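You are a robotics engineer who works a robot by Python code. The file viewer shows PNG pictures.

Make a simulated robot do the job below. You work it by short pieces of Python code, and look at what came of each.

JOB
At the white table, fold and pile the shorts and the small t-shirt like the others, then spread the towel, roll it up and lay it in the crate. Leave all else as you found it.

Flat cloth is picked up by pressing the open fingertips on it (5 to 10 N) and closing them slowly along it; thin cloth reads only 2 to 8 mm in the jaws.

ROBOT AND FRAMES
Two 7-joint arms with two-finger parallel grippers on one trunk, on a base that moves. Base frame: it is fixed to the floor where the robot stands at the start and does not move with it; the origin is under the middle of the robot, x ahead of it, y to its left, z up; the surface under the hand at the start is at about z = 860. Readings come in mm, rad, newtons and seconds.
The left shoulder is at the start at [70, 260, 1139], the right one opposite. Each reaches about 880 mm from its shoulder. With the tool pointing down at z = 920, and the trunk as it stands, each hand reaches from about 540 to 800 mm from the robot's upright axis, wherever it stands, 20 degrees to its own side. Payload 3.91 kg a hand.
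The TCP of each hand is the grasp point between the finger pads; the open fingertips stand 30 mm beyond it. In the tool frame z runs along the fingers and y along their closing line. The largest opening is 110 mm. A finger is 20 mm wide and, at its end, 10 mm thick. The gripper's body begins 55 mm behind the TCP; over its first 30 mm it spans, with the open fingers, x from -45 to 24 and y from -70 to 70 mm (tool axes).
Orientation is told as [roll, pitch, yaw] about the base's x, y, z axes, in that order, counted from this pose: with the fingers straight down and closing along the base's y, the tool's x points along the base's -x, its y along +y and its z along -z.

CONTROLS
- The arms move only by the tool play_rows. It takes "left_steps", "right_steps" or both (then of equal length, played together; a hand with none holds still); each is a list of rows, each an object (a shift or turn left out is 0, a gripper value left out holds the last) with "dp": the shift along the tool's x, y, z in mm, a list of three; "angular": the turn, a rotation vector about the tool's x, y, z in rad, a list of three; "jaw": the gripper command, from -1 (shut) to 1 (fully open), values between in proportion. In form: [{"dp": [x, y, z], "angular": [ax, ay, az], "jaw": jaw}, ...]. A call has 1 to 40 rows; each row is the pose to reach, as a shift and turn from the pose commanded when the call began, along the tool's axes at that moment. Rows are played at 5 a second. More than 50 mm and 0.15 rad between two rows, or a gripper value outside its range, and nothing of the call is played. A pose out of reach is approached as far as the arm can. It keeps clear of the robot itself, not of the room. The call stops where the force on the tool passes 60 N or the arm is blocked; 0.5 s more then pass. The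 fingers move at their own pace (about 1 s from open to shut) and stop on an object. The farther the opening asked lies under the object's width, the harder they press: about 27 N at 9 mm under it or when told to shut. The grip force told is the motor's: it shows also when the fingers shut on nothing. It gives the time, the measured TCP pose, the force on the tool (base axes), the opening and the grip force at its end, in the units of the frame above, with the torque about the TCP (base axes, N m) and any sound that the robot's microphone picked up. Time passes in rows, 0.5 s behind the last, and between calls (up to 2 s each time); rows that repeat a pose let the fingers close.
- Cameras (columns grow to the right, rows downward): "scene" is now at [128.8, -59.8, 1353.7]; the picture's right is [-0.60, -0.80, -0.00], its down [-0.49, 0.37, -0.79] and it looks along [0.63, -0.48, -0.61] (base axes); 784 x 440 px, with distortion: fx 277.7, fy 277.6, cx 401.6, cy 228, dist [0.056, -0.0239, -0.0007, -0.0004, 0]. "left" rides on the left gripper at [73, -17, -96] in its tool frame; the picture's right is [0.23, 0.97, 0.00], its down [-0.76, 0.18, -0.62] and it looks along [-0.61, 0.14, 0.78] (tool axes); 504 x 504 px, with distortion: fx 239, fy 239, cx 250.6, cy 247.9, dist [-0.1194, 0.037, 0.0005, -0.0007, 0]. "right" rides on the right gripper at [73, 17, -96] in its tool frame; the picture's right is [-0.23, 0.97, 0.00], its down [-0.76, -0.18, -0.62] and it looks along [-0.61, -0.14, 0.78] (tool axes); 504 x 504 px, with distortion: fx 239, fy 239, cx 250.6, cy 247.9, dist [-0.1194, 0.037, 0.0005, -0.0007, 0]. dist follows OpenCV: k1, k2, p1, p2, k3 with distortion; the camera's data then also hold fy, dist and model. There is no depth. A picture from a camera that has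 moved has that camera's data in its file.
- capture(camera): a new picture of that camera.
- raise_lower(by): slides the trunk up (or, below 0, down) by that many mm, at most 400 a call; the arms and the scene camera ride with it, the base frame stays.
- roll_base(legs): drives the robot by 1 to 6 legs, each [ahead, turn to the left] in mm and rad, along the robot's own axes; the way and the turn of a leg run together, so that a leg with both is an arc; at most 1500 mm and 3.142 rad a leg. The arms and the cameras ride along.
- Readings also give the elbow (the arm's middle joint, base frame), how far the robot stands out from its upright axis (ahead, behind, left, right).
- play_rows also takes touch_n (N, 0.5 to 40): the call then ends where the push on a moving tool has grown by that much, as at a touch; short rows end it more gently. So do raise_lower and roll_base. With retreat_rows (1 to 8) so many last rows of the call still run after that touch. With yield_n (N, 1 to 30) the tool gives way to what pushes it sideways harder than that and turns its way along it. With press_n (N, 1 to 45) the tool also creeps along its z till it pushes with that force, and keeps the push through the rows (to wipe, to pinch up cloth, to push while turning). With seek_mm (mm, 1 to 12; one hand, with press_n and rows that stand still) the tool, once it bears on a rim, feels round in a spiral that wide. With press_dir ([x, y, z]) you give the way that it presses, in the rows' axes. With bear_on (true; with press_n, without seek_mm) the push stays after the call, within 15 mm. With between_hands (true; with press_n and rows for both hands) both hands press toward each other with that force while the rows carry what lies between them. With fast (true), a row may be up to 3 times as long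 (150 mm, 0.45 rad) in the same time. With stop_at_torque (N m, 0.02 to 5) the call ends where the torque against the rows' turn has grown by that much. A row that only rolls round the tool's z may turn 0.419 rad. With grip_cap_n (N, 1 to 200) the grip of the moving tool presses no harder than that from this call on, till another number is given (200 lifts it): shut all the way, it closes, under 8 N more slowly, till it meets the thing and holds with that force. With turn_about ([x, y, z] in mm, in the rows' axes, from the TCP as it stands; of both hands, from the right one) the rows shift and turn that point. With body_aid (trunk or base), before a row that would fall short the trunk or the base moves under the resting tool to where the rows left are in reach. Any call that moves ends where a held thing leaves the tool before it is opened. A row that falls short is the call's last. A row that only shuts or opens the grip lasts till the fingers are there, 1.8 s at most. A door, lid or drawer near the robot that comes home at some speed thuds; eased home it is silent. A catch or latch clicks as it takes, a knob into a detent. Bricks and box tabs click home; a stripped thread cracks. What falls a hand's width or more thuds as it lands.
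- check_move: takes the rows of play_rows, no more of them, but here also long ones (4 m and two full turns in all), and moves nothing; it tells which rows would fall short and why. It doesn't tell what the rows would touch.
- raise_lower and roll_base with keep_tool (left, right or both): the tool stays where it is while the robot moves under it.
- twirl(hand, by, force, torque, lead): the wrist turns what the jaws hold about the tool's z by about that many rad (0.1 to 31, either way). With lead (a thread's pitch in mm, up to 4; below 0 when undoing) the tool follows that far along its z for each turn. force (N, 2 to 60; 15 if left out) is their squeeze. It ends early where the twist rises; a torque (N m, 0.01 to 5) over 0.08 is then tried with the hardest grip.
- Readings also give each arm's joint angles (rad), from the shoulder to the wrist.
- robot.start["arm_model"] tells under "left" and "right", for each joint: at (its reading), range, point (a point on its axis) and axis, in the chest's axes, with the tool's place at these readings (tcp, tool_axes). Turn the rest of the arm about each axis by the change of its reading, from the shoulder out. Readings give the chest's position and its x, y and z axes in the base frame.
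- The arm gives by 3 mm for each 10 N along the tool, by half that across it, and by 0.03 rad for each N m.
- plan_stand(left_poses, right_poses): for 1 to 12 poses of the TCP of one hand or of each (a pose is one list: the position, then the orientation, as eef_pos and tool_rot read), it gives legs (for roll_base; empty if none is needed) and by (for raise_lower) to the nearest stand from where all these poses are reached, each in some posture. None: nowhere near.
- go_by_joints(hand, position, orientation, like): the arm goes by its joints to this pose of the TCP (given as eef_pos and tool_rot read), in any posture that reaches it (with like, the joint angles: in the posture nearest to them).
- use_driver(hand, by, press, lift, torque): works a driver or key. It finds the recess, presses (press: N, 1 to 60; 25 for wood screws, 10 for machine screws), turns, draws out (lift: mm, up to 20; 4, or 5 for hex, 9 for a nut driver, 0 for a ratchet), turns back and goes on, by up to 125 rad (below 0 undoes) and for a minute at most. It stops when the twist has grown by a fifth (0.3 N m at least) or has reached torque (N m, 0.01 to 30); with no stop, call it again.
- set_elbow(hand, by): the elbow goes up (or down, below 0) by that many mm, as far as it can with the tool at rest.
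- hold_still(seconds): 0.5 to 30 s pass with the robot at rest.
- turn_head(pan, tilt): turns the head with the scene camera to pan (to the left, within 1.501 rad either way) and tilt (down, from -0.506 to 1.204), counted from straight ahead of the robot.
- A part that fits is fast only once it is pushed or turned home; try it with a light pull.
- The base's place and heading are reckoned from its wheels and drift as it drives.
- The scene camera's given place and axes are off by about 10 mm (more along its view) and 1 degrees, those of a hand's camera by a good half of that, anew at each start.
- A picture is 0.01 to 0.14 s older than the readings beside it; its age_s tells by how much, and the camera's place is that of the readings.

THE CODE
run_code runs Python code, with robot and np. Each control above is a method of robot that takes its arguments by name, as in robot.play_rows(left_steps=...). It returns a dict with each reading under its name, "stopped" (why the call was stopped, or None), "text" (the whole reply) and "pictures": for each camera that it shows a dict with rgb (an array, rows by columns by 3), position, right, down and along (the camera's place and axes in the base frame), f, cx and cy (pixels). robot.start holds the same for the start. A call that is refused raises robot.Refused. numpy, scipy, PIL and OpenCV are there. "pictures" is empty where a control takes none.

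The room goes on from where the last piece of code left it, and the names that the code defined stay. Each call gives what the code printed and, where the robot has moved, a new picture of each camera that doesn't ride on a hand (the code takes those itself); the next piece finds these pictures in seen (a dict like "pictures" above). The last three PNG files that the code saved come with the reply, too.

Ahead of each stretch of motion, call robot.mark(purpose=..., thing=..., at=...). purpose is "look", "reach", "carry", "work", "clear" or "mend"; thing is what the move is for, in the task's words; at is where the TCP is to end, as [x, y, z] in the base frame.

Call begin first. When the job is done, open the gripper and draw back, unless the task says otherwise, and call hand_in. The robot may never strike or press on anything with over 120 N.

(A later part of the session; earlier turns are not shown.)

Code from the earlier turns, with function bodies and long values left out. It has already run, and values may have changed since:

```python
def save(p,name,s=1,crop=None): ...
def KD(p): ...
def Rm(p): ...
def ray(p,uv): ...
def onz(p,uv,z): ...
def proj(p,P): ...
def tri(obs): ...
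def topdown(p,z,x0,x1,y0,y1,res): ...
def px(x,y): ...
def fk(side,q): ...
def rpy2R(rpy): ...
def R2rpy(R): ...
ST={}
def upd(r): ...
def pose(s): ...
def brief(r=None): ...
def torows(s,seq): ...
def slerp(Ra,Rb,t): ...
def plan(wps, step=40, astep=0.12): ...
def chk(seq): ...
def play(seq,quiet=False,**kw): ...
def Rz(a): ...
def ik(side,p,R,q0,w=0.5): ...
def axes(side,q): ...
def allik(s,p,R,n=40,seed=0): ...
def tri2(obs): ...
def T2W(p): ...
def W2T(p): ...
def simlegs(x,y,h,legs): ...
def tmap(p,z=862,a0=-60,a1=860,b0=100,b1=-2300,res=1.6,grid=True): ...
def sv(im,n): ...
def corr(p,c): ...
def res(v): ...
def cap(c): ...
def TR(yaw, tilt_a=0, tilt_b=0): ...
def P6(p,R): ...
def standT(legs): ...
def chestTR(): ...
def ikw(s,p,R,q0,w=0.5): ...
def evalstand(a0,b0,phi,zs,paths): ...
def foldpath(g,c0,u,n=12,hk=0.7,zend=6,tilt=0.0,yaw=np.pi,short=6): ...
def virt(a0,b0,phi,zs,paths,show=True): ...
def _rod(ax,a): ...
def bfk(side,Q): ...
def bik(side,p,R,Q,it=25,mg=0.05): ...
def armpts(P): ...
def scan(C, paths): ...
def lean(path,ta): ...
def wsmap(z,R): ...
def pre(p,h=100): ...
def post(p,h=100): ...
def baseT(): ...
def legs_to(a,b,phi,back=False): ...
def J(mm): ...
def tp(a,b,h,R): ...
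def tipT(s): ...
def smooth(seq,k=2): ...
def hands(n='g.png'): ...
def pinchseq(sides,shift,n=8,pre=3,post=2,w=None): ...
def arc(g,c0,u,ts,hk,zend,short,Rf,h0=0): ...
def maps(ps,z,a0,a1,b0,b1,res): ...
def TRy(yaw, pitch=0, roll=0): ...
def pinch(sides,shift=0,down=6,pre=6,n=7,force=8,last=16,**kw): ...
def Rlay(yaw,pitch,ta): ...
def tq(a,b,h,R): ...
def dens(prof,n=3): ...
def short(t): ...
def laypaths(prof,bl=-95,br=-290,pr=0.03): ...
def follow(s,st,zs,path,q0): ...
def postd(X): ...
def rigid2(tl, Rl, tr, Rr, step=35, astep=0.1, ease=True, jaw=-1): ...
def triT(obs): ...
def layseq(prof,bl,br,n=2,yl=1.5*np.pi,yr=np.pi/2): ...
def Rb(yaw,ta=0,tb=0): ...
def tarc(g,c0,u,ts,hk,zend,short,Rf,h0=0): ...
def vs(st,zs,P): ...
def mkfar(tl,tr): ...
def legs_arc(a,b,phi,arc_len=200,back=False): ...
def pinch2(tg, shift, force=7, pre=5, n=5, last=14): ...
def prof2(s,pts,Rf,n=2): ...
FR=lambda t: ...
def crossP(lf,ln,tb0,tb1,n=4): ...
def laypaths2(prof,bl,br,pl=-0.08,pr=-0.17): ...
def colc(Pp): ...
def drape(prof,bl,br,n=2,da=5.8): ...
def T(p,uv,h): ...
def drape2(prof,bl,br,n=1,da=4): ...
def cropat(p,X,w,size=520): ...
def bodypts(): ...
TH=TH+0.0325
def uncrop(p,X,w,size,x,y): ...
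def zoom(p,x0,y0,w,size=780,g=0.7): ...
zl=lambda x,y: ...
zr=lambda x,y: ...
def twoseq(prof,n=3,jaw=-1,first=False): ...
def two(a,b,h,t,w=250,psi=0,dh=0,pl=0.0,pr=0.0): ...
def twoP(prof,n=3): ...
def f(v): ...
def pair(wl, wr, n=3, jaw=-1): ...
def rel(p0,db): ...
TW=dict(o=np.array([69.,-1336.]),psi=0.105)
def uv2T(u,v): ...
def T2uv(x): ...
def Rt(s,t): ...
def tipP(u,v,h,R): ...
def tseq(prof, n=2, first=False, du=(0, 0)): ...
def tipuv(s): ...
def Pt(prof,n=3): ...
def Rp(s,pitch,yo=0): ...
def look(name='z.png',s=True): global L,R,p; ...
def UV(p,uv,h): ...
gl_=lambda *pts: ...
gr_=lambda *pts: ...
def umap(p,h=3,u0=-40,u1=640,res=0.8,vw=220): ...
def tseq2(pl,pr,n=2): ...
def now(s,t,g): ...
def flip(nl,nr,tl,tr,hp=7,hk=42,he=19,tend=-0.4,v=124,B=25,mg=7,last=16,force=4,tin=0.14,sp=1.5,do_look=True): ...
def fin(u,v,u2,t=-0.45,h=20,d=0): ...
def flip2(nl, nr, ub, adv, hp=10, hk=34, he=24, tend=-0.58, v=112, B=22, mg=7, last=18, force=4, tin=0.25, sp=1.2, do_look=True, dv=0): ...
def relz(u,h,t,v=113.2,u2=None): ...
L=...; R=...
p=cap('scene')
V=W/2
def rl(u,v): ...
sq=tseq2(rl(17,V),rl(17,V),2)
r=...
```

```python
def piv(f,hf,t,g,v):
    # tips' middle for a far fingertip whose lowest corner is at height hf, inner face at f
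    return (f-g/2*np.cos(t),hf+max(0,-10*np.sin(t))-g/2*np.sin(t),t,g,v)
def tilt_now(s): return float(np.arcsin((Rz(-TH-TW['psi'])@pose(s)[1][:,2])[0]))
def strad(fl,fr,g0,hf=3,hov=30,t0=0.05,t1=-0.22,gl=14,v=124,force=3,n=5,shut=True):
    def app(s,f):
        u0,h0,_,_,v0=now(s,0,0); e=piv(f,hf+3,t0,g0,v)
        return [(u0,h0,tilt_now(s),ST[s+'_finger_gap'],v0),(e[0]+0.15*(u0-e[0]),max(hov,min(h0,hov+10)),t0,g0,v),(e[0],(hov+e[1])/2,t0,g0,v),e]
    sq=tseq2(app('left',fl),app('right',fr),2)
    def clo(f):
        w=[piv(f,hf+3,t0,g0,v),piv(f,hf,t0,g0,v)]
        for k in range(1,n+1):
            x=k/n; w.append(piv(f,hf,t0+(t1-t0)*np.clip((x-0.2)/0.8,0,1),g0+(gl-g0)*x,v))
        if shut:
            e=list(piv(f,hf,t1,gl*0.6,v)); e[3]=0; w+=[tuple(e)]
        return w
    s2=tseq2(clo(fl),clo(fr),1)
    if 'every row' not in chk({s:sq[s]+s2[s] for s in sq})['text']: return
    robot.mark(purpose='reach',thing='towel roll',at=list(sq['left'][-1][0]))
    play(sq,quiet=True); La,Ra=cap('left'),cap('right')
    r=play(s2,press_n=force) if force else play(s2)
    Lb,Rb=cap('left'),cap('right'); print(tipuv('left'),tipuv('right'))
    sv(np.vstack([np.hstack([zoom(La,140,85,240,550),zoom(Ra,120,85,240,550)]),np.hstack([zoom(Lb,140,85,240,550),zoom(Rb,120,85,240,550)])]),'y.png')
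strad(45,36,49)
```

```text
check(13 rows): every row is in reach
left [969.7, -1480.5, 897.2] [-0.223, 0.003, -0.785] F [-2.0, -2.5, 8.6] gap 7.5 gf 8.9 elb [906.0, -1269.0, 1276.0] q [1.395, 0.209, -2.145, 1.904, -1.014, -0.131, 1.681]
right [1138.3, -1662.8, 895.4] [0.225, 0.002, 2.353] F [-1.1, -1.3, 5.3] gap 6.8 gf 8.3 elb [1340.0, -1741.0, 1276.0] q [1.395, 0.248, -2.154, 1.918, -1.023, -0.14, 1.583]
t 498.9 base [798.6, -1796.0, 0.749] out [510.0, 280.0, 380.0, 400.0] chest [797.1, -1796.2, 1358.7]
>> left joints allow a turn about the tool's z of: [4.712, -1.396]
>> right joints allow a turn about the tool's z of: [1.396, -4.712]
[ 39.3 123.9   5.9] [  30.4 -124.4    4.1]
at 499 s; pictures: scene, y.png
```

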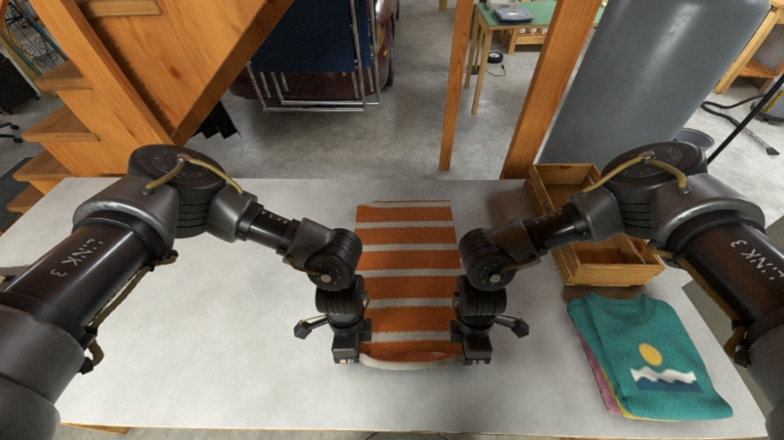

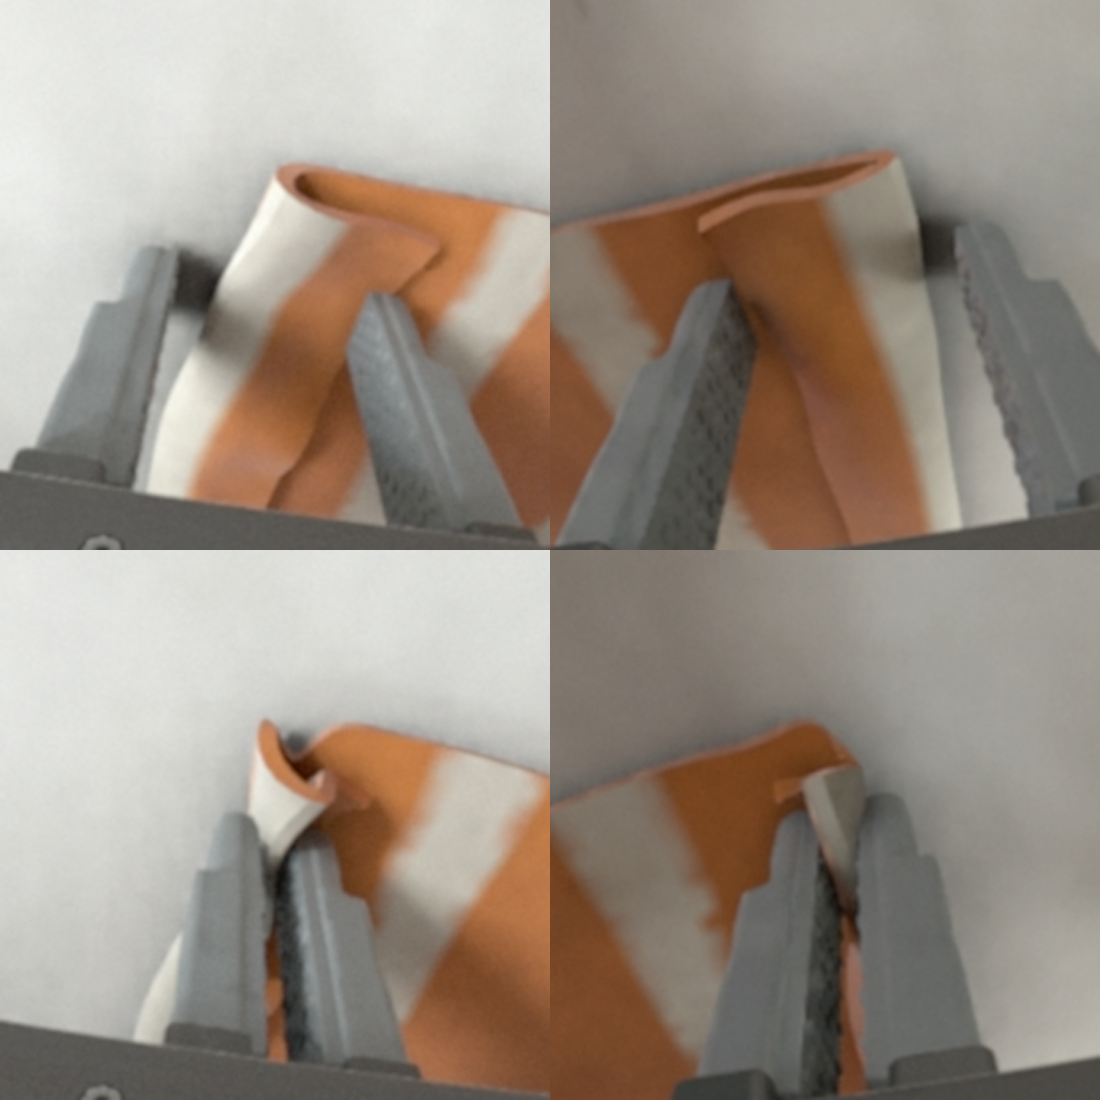

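```python
TW['u']=20; look()
```

```text
at 499 s; pictures: z.png
```

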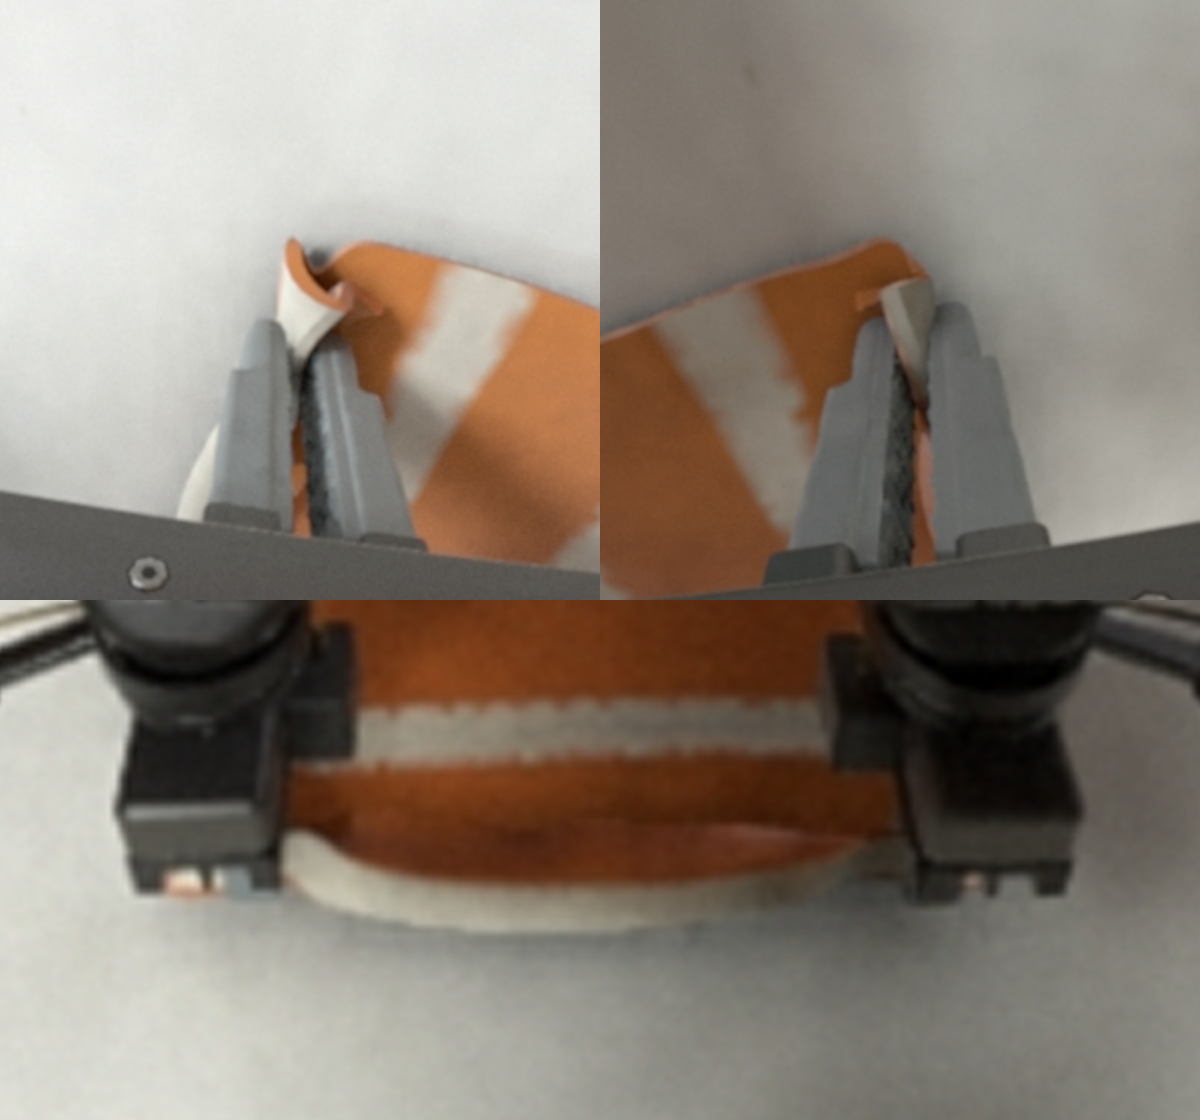

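```python
pl=[(39.3,6,-0.22,0,124),(41,18,-0.35,0,126),(45,29,-0.5,0,128)]
pr=[(30.4,4,-0.22,0,124.4),(32,17,-0.35,0,126.4),(36,28,-0.5,0,128.4)]
sq=tseq2(pl,pr,2); r=chk(sq)
robot.mark(purpose='work',thing='towel, roll it up',at=list(sq['left'][-1][0]))
r=play(sq); TW['u']=35; look()
```

```text
check(4 rows): every row is in reach
left [977.0, -1466.4, 915.1] [-0.499, -0.005, -0.784] F [-0.2, -0.1, -0.2] gap 6.4 gf 5.4 elb [902.0, -1264.0, 1283.0] q [1.412, 0.227, -2.11, 1.703, -1.049, 0.271, 1.492]
right [1151.1, -1655.5, 914.4] [0.497, 0.0, 2.353] F [0.1, 0.3, -0.4] gap 6.4 gf 6.7 elb [1339.0, -1736.0, 1285.0] q [1.417, 0.239, -2.124, 1.712, -1.08, 0.265, 1.414]
t 500.3 base [798.6, -1795.9, 0.749] out [520.0, 280.0, 390.0, 400.0] chest [798.2, -1795.4, 1358.6]
>> left joints allow a turn about the tool's z of: [4.538, -1.571]
>> right joints allow a turn about the tool's z of: [1.571, -4.538]
at 500 s; pictures: scene, z.png
```

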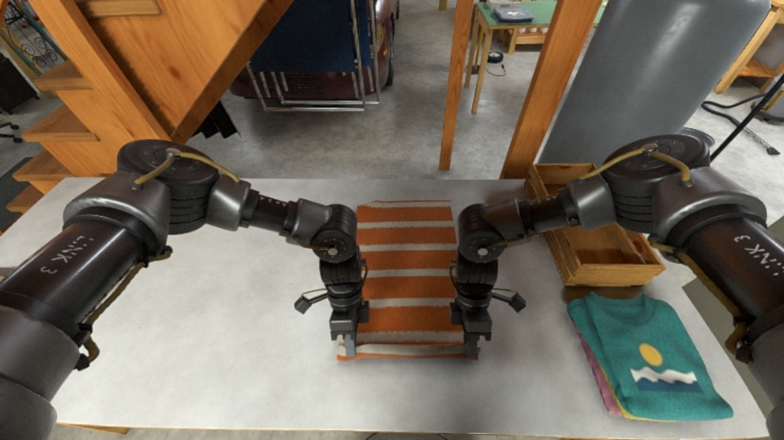

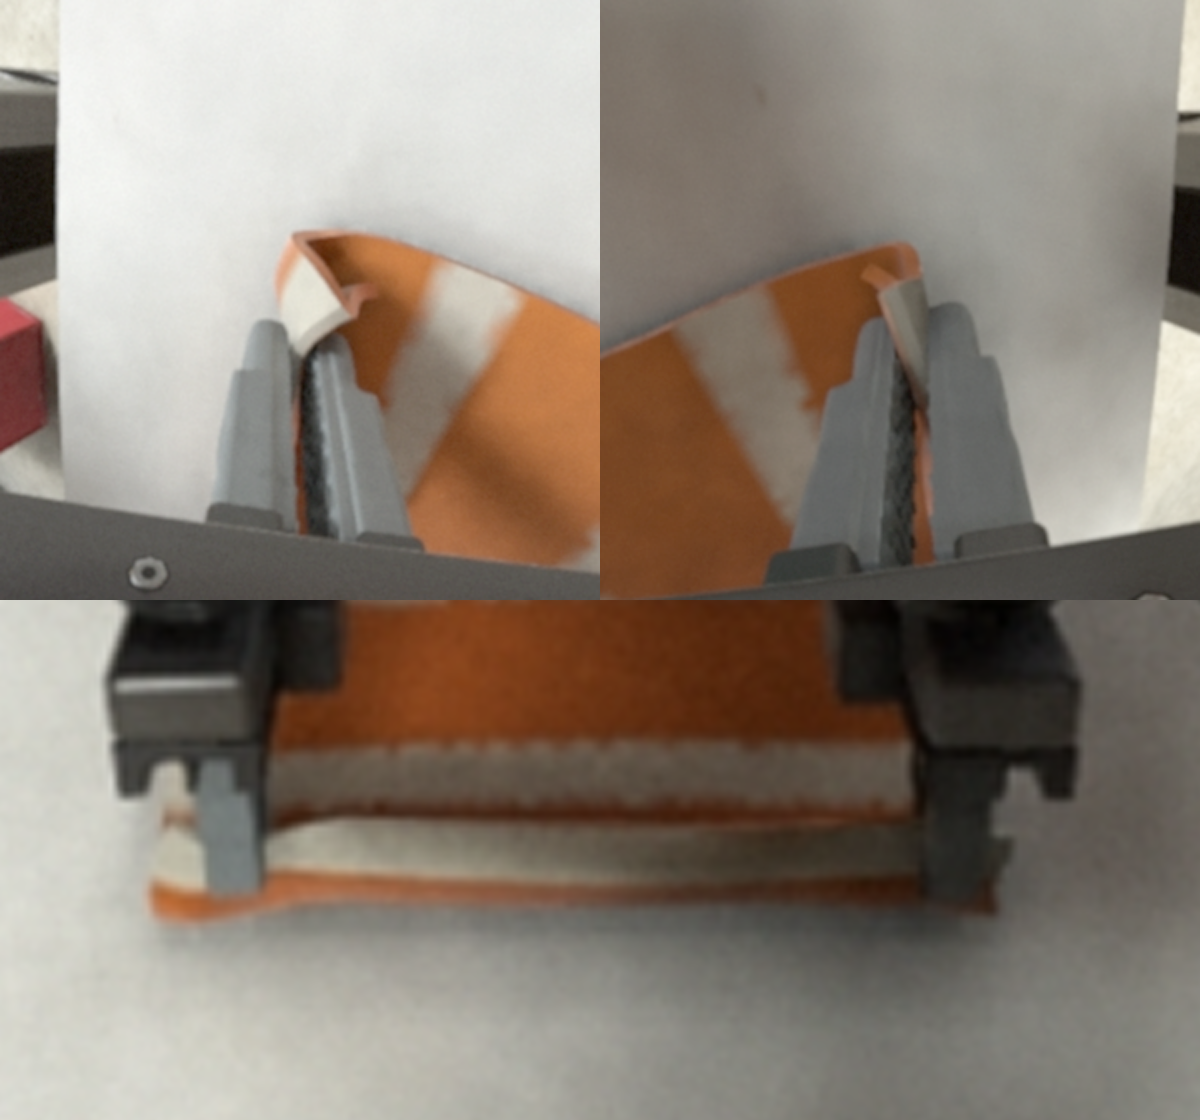

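```python
pl=[(45,29,-0.5,0,128),(54,26,-0.65,0,128.5),(62,21,-0.76,0,128.8),(66,16,-0.82,0,128.8)]
pr=[(36,28,-0.5,0,128.4),(46,25,-0.65,0,128.9),(55,20,-0.76,0,129.2),(59,16,-0.82,0,129.2)]
sq=tseq2(pl,pr,2); r=chk(sq)
if 'every row' in r['text']:
    robot.mark(purpose='work',thing='towel, roll it up',at=list(sq['left'][-1][0]))
    r=play(sq); TW['u']=50; look()
```

```text
check(6 rows): every row is in reach
left [996.4, -1447.8, 898.8] [-0.819, 0.004, -0.794] F [-0.2, -0.3, 0.1] gap 6.2 gf 5.1 elb [947.0, -1314.0, 1256.0] q [1.351, 0.042, -2.265, 1.19, -1.157, 0.801, 1.133]
right [1173.3, -1635.1, 898.6] [0.819, 0.004, 2.349] F [0.2, 0.6, -0.3] gap 6.4 gf 6.7 elb [1289.0, -1683.0, 1257.0] q [1.354, 0.037, -2.293, 1.173, -1.201, 0.801, 1.037]
t 501.9 base [798.6, -1795.9, 0.749] out [590.0, 280.0, 330.0, 330.0] chest [798.4, -1794.8, 1358.6]
>> left joints allow a turn about the tool's z of: [4.363, -1.92]
>> right joints allow a turn about the tool's z of: [2.094, -4.189]
at 502 s; pictures: scene, z.png
```

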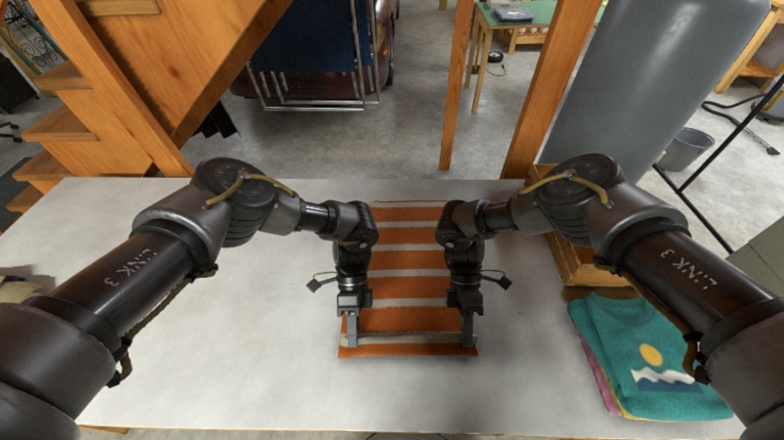

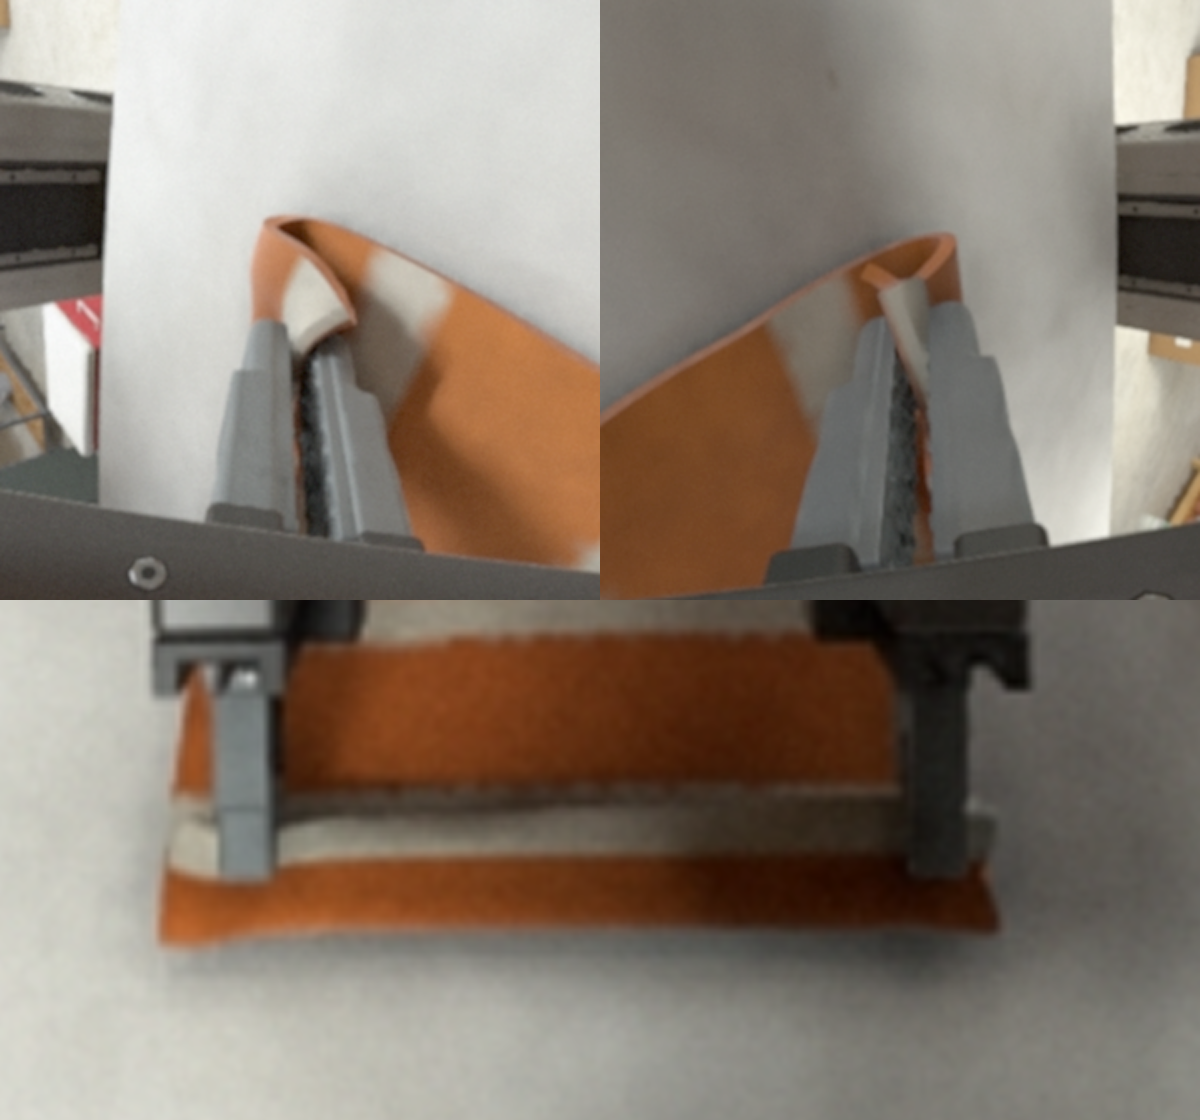

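```python
def rl2(u,h,t,v,u2,g2=30): return [(u,h,t,0,v),(u+3,h,t*0.8,0,v),(u+9,h+1,t*0.55,16,v),(u+15,h+1,t*0.25,28,v),(u+14,h+12,0,30,v),(u2,h+32,0.12,g2,v-3)]
sq=tseq2(rl2(66,16,-0.82,128.8,55),rl2(59,16,-0.82,129.2,50),2); r=chk(sq)
if 'every row' in r['text']:
    robot.mark(purpose='work',thing='towel, roll it up',at=list(sq['left'][-1][0]))
    r=play(sq); TW['u']=50; look()
```

```text
check(10 rows): every row is in reach
left [972.1, -1475.6, 939.6] [0.119, -0.002, -0.785] F [-0.3, -0.3, 0.2] gap 28.4 gf 0.1 elb [935.0, -1286.0, 1311.0] q [1.491, 0.12, -2.182, 2.19, -1.145, -0.52, 2.056]
right [1146.4, -1658.0, 939.2] [-0.12, -0.007, 2.358] F [0.0, -0.4, 0.0] gap 28.4 gf 0.1 elb [1335.0, -1723.0, 1307.0] q [1.482, 0.204, -2.175, 2.211, -1.134, -0.546, 1.906]
t 504.8 base [798.6, -1795.9, 0.749] out [520.0, 280.0, 360.0, 390.0] chest [798.4, -1795.4, 1358.3]
>> left joints allow a turn about the tool's z of: [5.061, -0.873]
>> right joints allow a turn about the tool's z of: [1.047, -4.887]
at 505 s; pictures: scene, z.png
```

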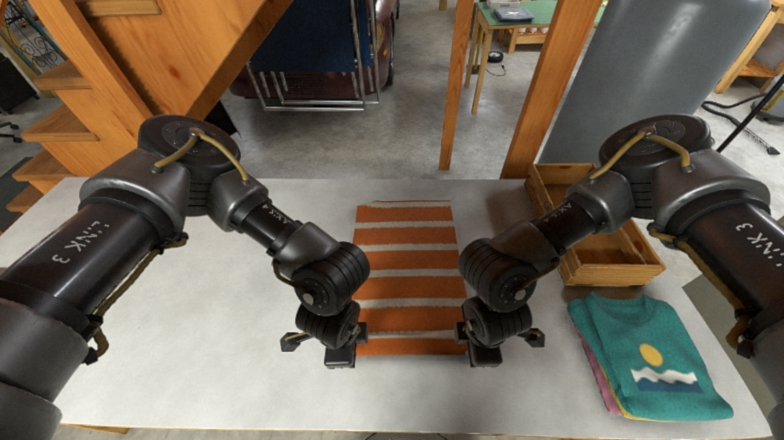

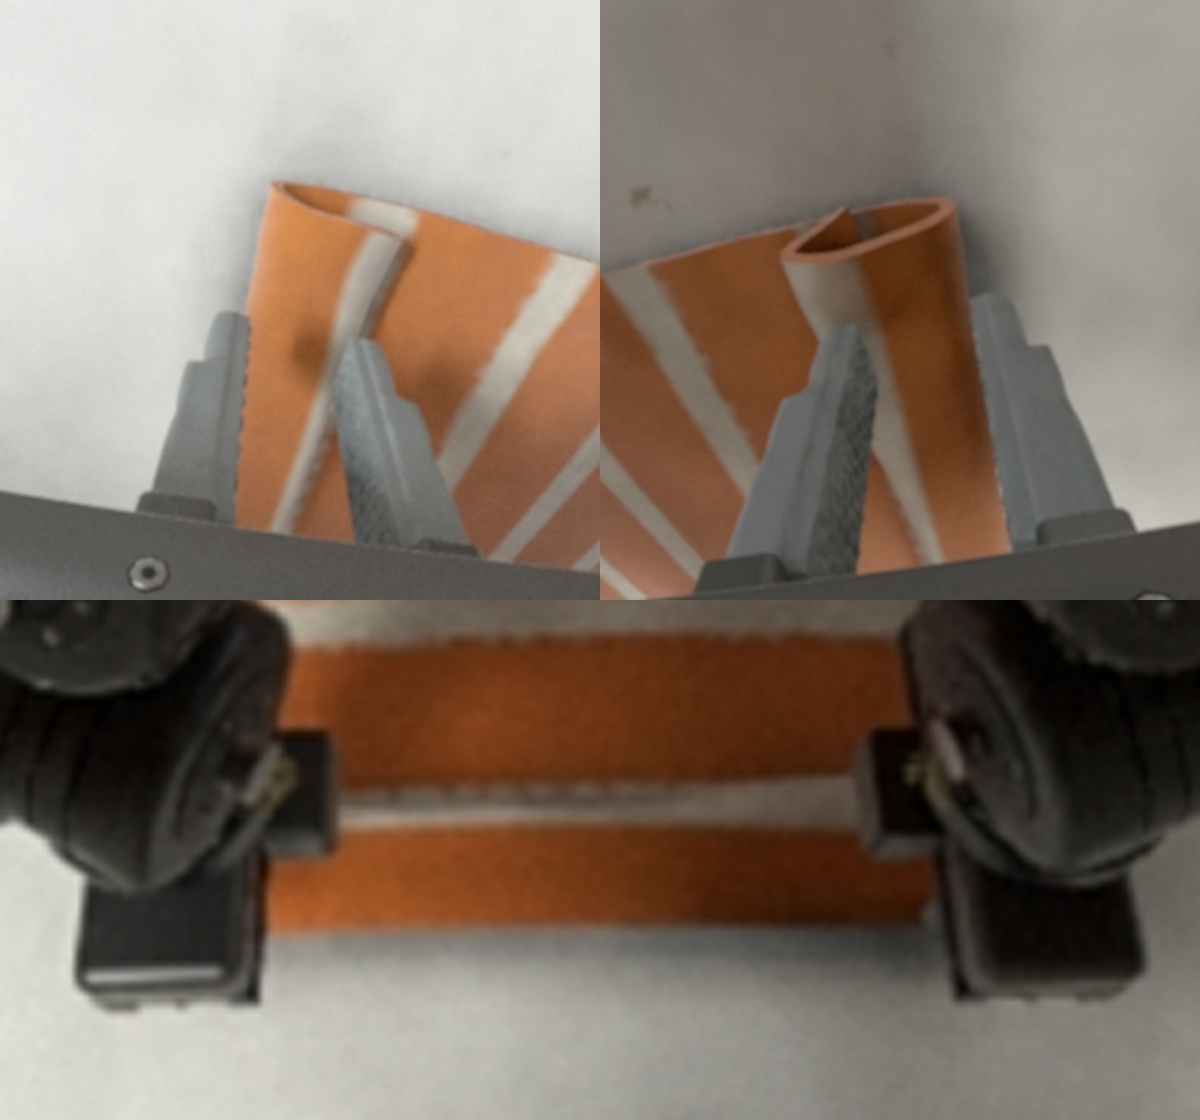

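```python
print('L near',UV(L,gl_((273,183),(258,250),(248,310),(236,510)),8),'far',UV(L,gl_((405,237),(370,305),(325,415),(290,500)),12))
print('R near',UV(R,gr_((955,203),(966,280),(985,420),(1005,540)),10),'far',UV(R,gr_((782,260),(815,330),(885,460),(925,555)),16))
sv((255*(umap(p,10,0,180,0.3,190)/255.)**0.7).astype('uint8'),'m.png')
```

```text
L near [[49.0, 164.0], [49.0, 140.0], [50.0, 116.0], [66.0, -4.0]] far [[99.0, 157.0], [96.0, 129.0], [94.0, 72.0], [93.0, 12.0]]
R near [[35.0, -152.0], [36.0, -125.0], [40.0, -61.0], [41.0, 26.0]] far [[96.0, -147.0], [94.0, -119.0], [87.0, -49.0], [86.0, 28.0]]
at 505 s; pictures: m.png
```

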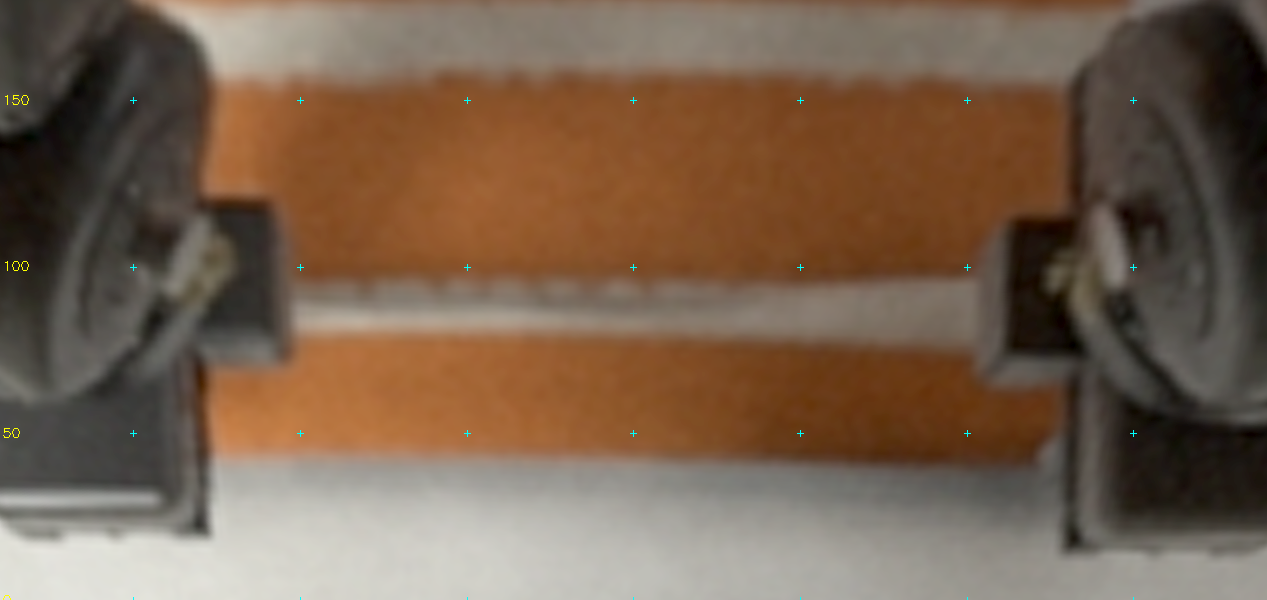

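```python
def pn(nf,hn,t,g,v):
    # tips' middle for a near fingertip with inner face at nf and lowest corner at hn
    return (nf+g/2*np.cos(t),hn+max(0,10*np.sin(t))+g/2*np.sin(t),t,g,v)
def tuck(nl,nr,g0,g1,v=105,hov=36,hn=2.5,dh=3.0,name='y.png'):
    g0=np.broadcast_to(g0,2); g1=np.broadcast_to(g1,2)
    def w(s,nf,ga,gb):
        u0,h0,_,_,v0=now(s,0,0); t0=dh/ga; e=pn(nf-5,hn,t0,ga,v)
        out=[(u0,h0,tilt_now(s),ST[s+'_finger_gap'],v0),(e[0]+0.1*(u0-e[0]),max(hov,min(h0,hov+8)),t0,ga,v),(e[0],(hov+e[1])/2,t0,ga,v),e]
        for x in (0.35,0.7,1): g=ga+(gb-ga)*x; out.append(pn(nf-5+5*min(1,x*2),hn,dh/g,g,v))
        return out
    sq=tseq2(w('left',nl,g0[0],g1[0]),w('right',nr,g0[1],g1[1]),2)
    if 'every row' not in chk(sq)['text']: return
    robot.mark(purpose='work',thing='towel, roll it up',at=list(sq['left'][-1][0]))
    play(sq); look()
TW['u']=55
tuck(42,39,(60,68),28)
```

```text
check(12 rows): every row is in reach
left [988.0, -1488.8, 896.6] [0.108, 0.0, -0.796] F [-0.1, -0.4, 0.4] gap 28.4 gf 0.4 elb [939.0, -1300.0, 1271.0] q [1.388, 0.089, -2.19, 2.037, -1.105, -0.539, 1.941]
right [1133.9, -1640.1, 896.8] [-0.106, 0.0, 2.347] F [0.0, -0.6, -0.1] gap 27.5 gf 0.0 elb [1318.0, -1711.0, 1272.0] q [1.391, 0.15, -2.192, 2.056, -1.087, -0.552, 1.829]
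t 507.6 base [798.6, -1795.9, 0.749] out [520.0, 280.0, 350.0, 370.0] chest [798.5, -1795.2, 1357.5]
>> left joints allow a turn about the tool's z of: [5.061, -1.047]
>> right joints allow a turn about the tool's z of: [1.222, -4.887]
at 508 s; pictures: scene, z.png
```

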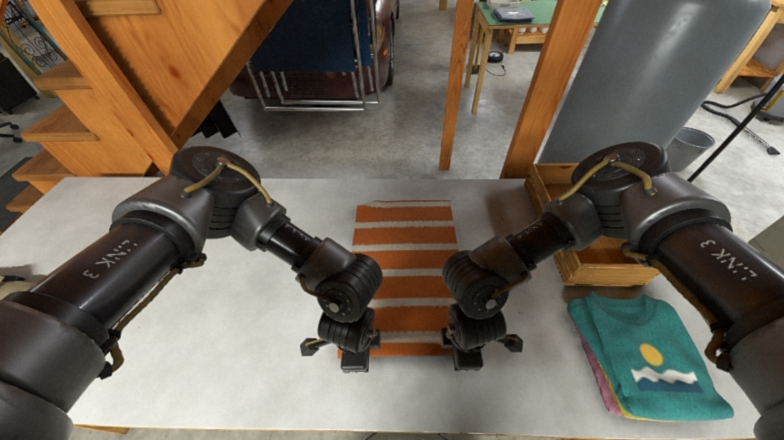

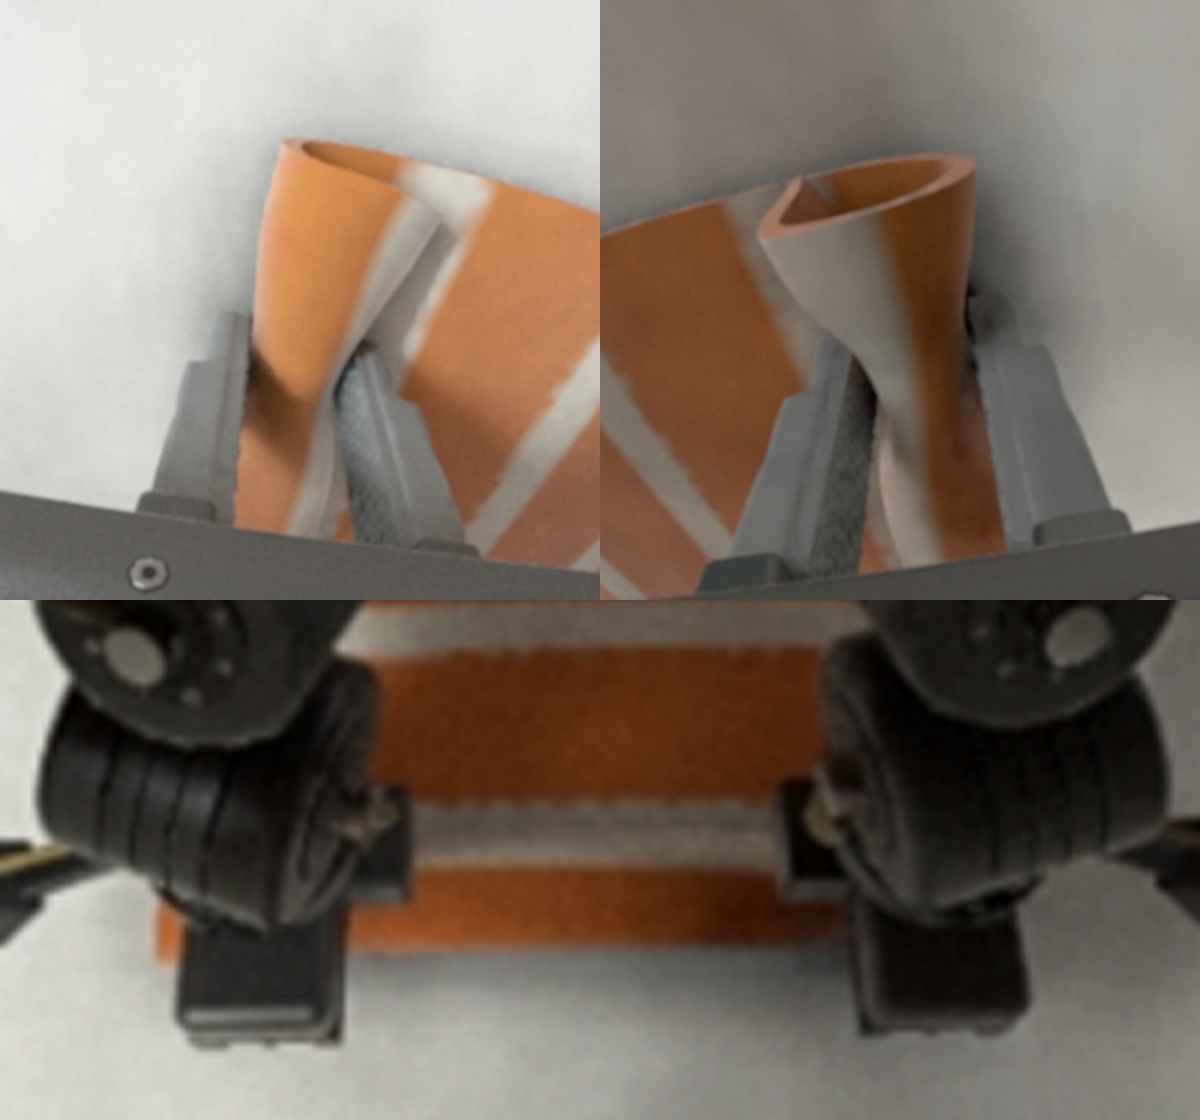

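```python
def w(f,v=105):
    out=[now('left',0.107,28)]
    out=[piv(f,5.5,0.107,28,v),piv(f,4.5,0.0,22,v),piv(f,4,-0.15,15,v)]
    e=list(piv(f,4,-0.25,9,v)); e[3]=0; out+=[tuple(e),tuple(e)]
    out+=[(f-3,15,-0.4,0,v+1.5),(f+1,24,-0.55,0,v+3)]
    return out
sq=tseq2(w(70),w(67),2); r=chk(sq)
if 'every row' in r['text']:
    robot.mark(purpose='work',thing='towel, roll it up',at=list(sq['left'][-1][0]))
    r=play(sq); TW['u']=65; look()
```

```text
check(12 rows): every row is in reach
left [1010.5, -1463.2, 912.5] [-0.55, -0.002, -0.787] F [2.0, -2.5, -0.3] gap 7.7 gf 22.1 elb [927.0, -1285.0, 1282.0] q [1.41, 0.141, -2.124, 1.518, -1.073, 0.414, 1.408]
right [1159.3, -1617.8, 912.4] [0.553, -0.007, 2.353] F [-1.7, 2.1, -0.6] gap 6.8 gf 21.7 elb [1319.0, -1708.0, 1283.0] q [1.414, 0.147, -2.131, 1.503, -1.112, 0.422, 1.307]
t 510.5 base [798.6, -1795.9, 0.749] out [550.0, 280.0, 360.0, 360.0] chest [798.9, -1795.2, 1357.9]
>> left joints allow a turn about the tool's z of: [4.538, -1.745]
>> right joints allow a turn about the tool's z of: [1.745, -4.538]
at 511 s; pictures: scene, z.png
```

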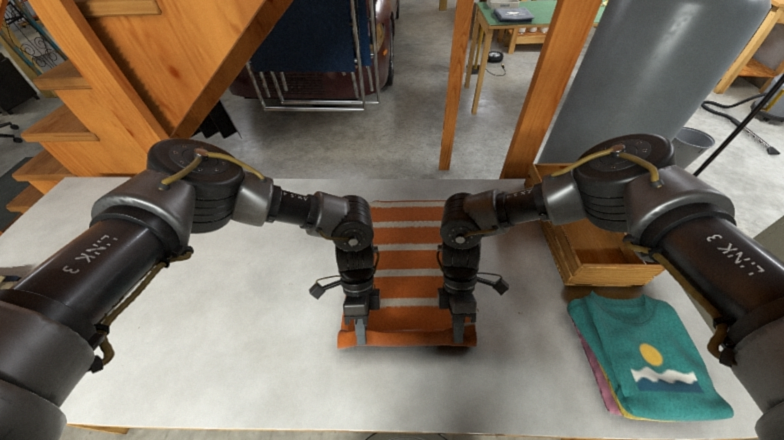

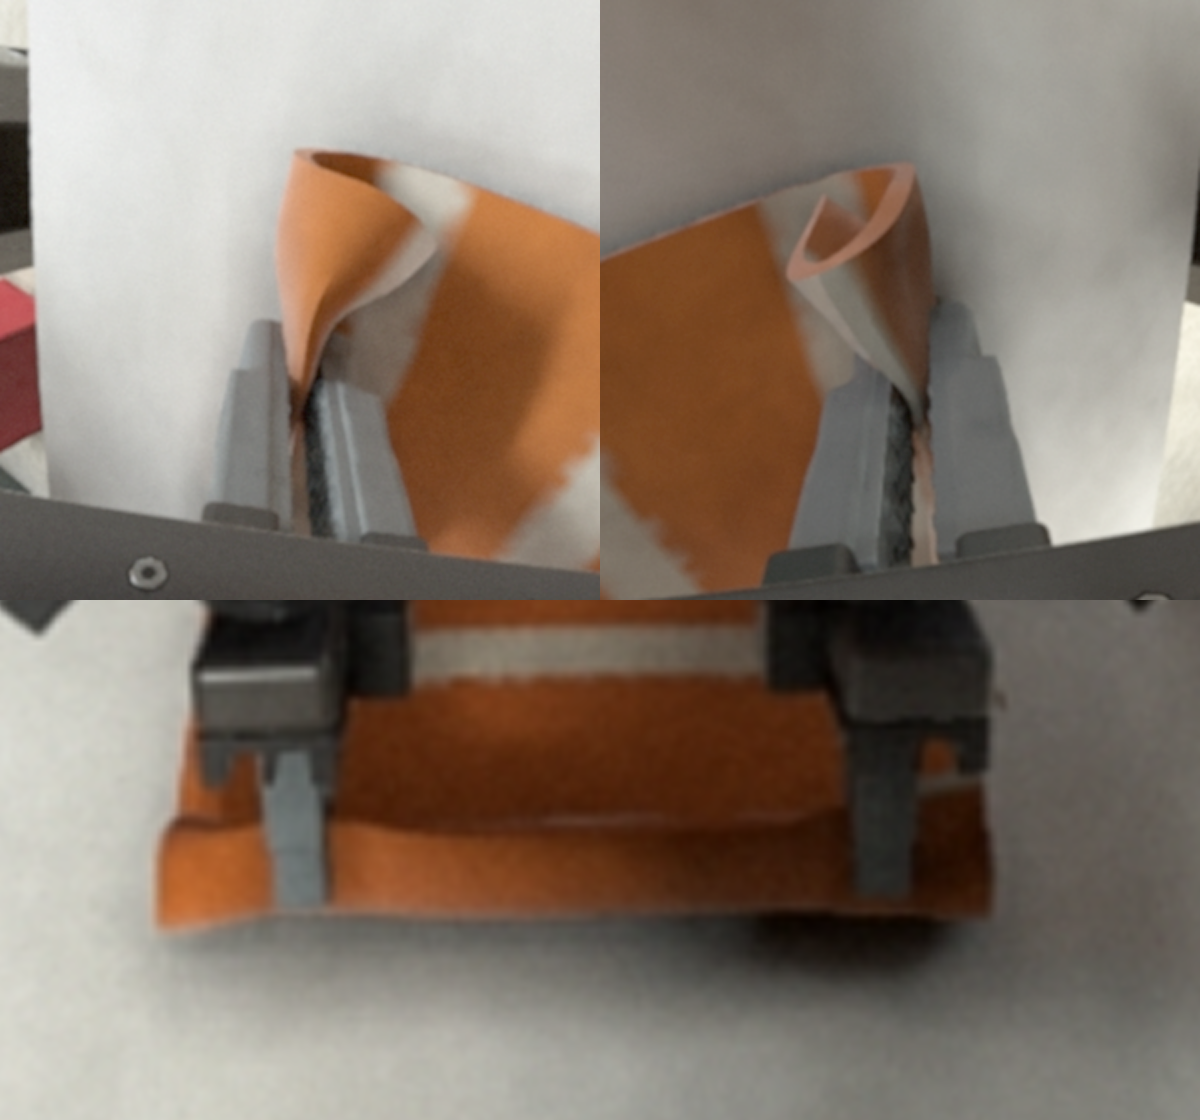

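```python
def w(u): return [(u,24,-0.55,0,108),(u-2,21,-0.72,0,107.6),(u-3,15,-0.9,0,107.6)]
sq=tseq2(w(71),w(68),2); r=chk(sq)
if 'every row' in r['text']:
    robot.mark(purpose='work',thing='towel, roll it up',at=list(sq['left'][-1][0]))
    r=play(sq); TW['u']=75; look('y.png')
    def w2(u,v=107.4): return [(u,15,-0.9,0,v),(u,19,-0.9,16,v),(u+14,22,-0.82,18,v),(u+30,25,-0.65,20,v),(u+42,29,-0.45,24,v),(u+40,44,-0.2,40,v),(u+22,56,0.04,62,v)]
    sq=tseq2(w2(68),w2(65),2); r=chk(sq)
    if 'every row' in r['text']: r=play(sq); look()
```

```text
check(4 rows): every row is in reach
left [1013.8, -1459.7, 895.4] [-0.895, -0.004, -0.785] F [1.9, -2.6, 0.3] gap 7.7 gf 22.2 elb [970.0, -1350.0, 1244.0] q [1.321, -0.075, -2.368, 1.007, -1.176, 0.995, 1.047]
right [1162.9, -1614.3, 895.3] [0.897, 0.005, 2.353] F [-2.5, 3.0, -0.6] gap 6.8 gf 21.5 elb [1244.0, -1650.0, 1242.0] q [1.319, -0.115, -2.438, 0.949, -1.241, 1.031, 0.916]
t 511.9 base [798.6, -1795.9, 0.749] out [600.0, 280.0, 320.0, 320.0] chest [798.5, -1795.0, 1358.0]
>> left joints allow a turn about the tool's z of: [4.363, -2.094]
>> right joints allow a turn about the tool's z of: [2.269, -4.014]
check(12 rows): every row is in reach
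left [1010.8, -1461.7, 947.7] [0.038, 0.005, -0.787] F [-0.2, -0.7, -0.1] gap 62.0 gf 0.1 elb [927.0, -1277.0, 1323.0] q [1.52, 0.155, -2.107, 2.037, -1.114, -0.316, 1.868]
right [1161.6, -1617.2, 947.5] [-0.04, 0.002, 2.354] F [-0.2, -0.5, -0.3] gap 62.3 gf 0.0 elb [1337.0, -1723.0, 1321.0] q [1.515, 0.211, -2.1, 2.047, -1.114, -0.33, 1.751]
t 515.4 base [798.6, -1795.9, 0.749] out [520.0, 280.0, 370.0, 390.0] chest [799.2, -1794.8, 1357.6]
>> left joints allow a turn about the tool's z of: [4.887, -1.047]
>> right joints allow a turn about the tool's z of: [1.222, -4.712]
at 515 s; pictures: scene, y.png, z.png
```

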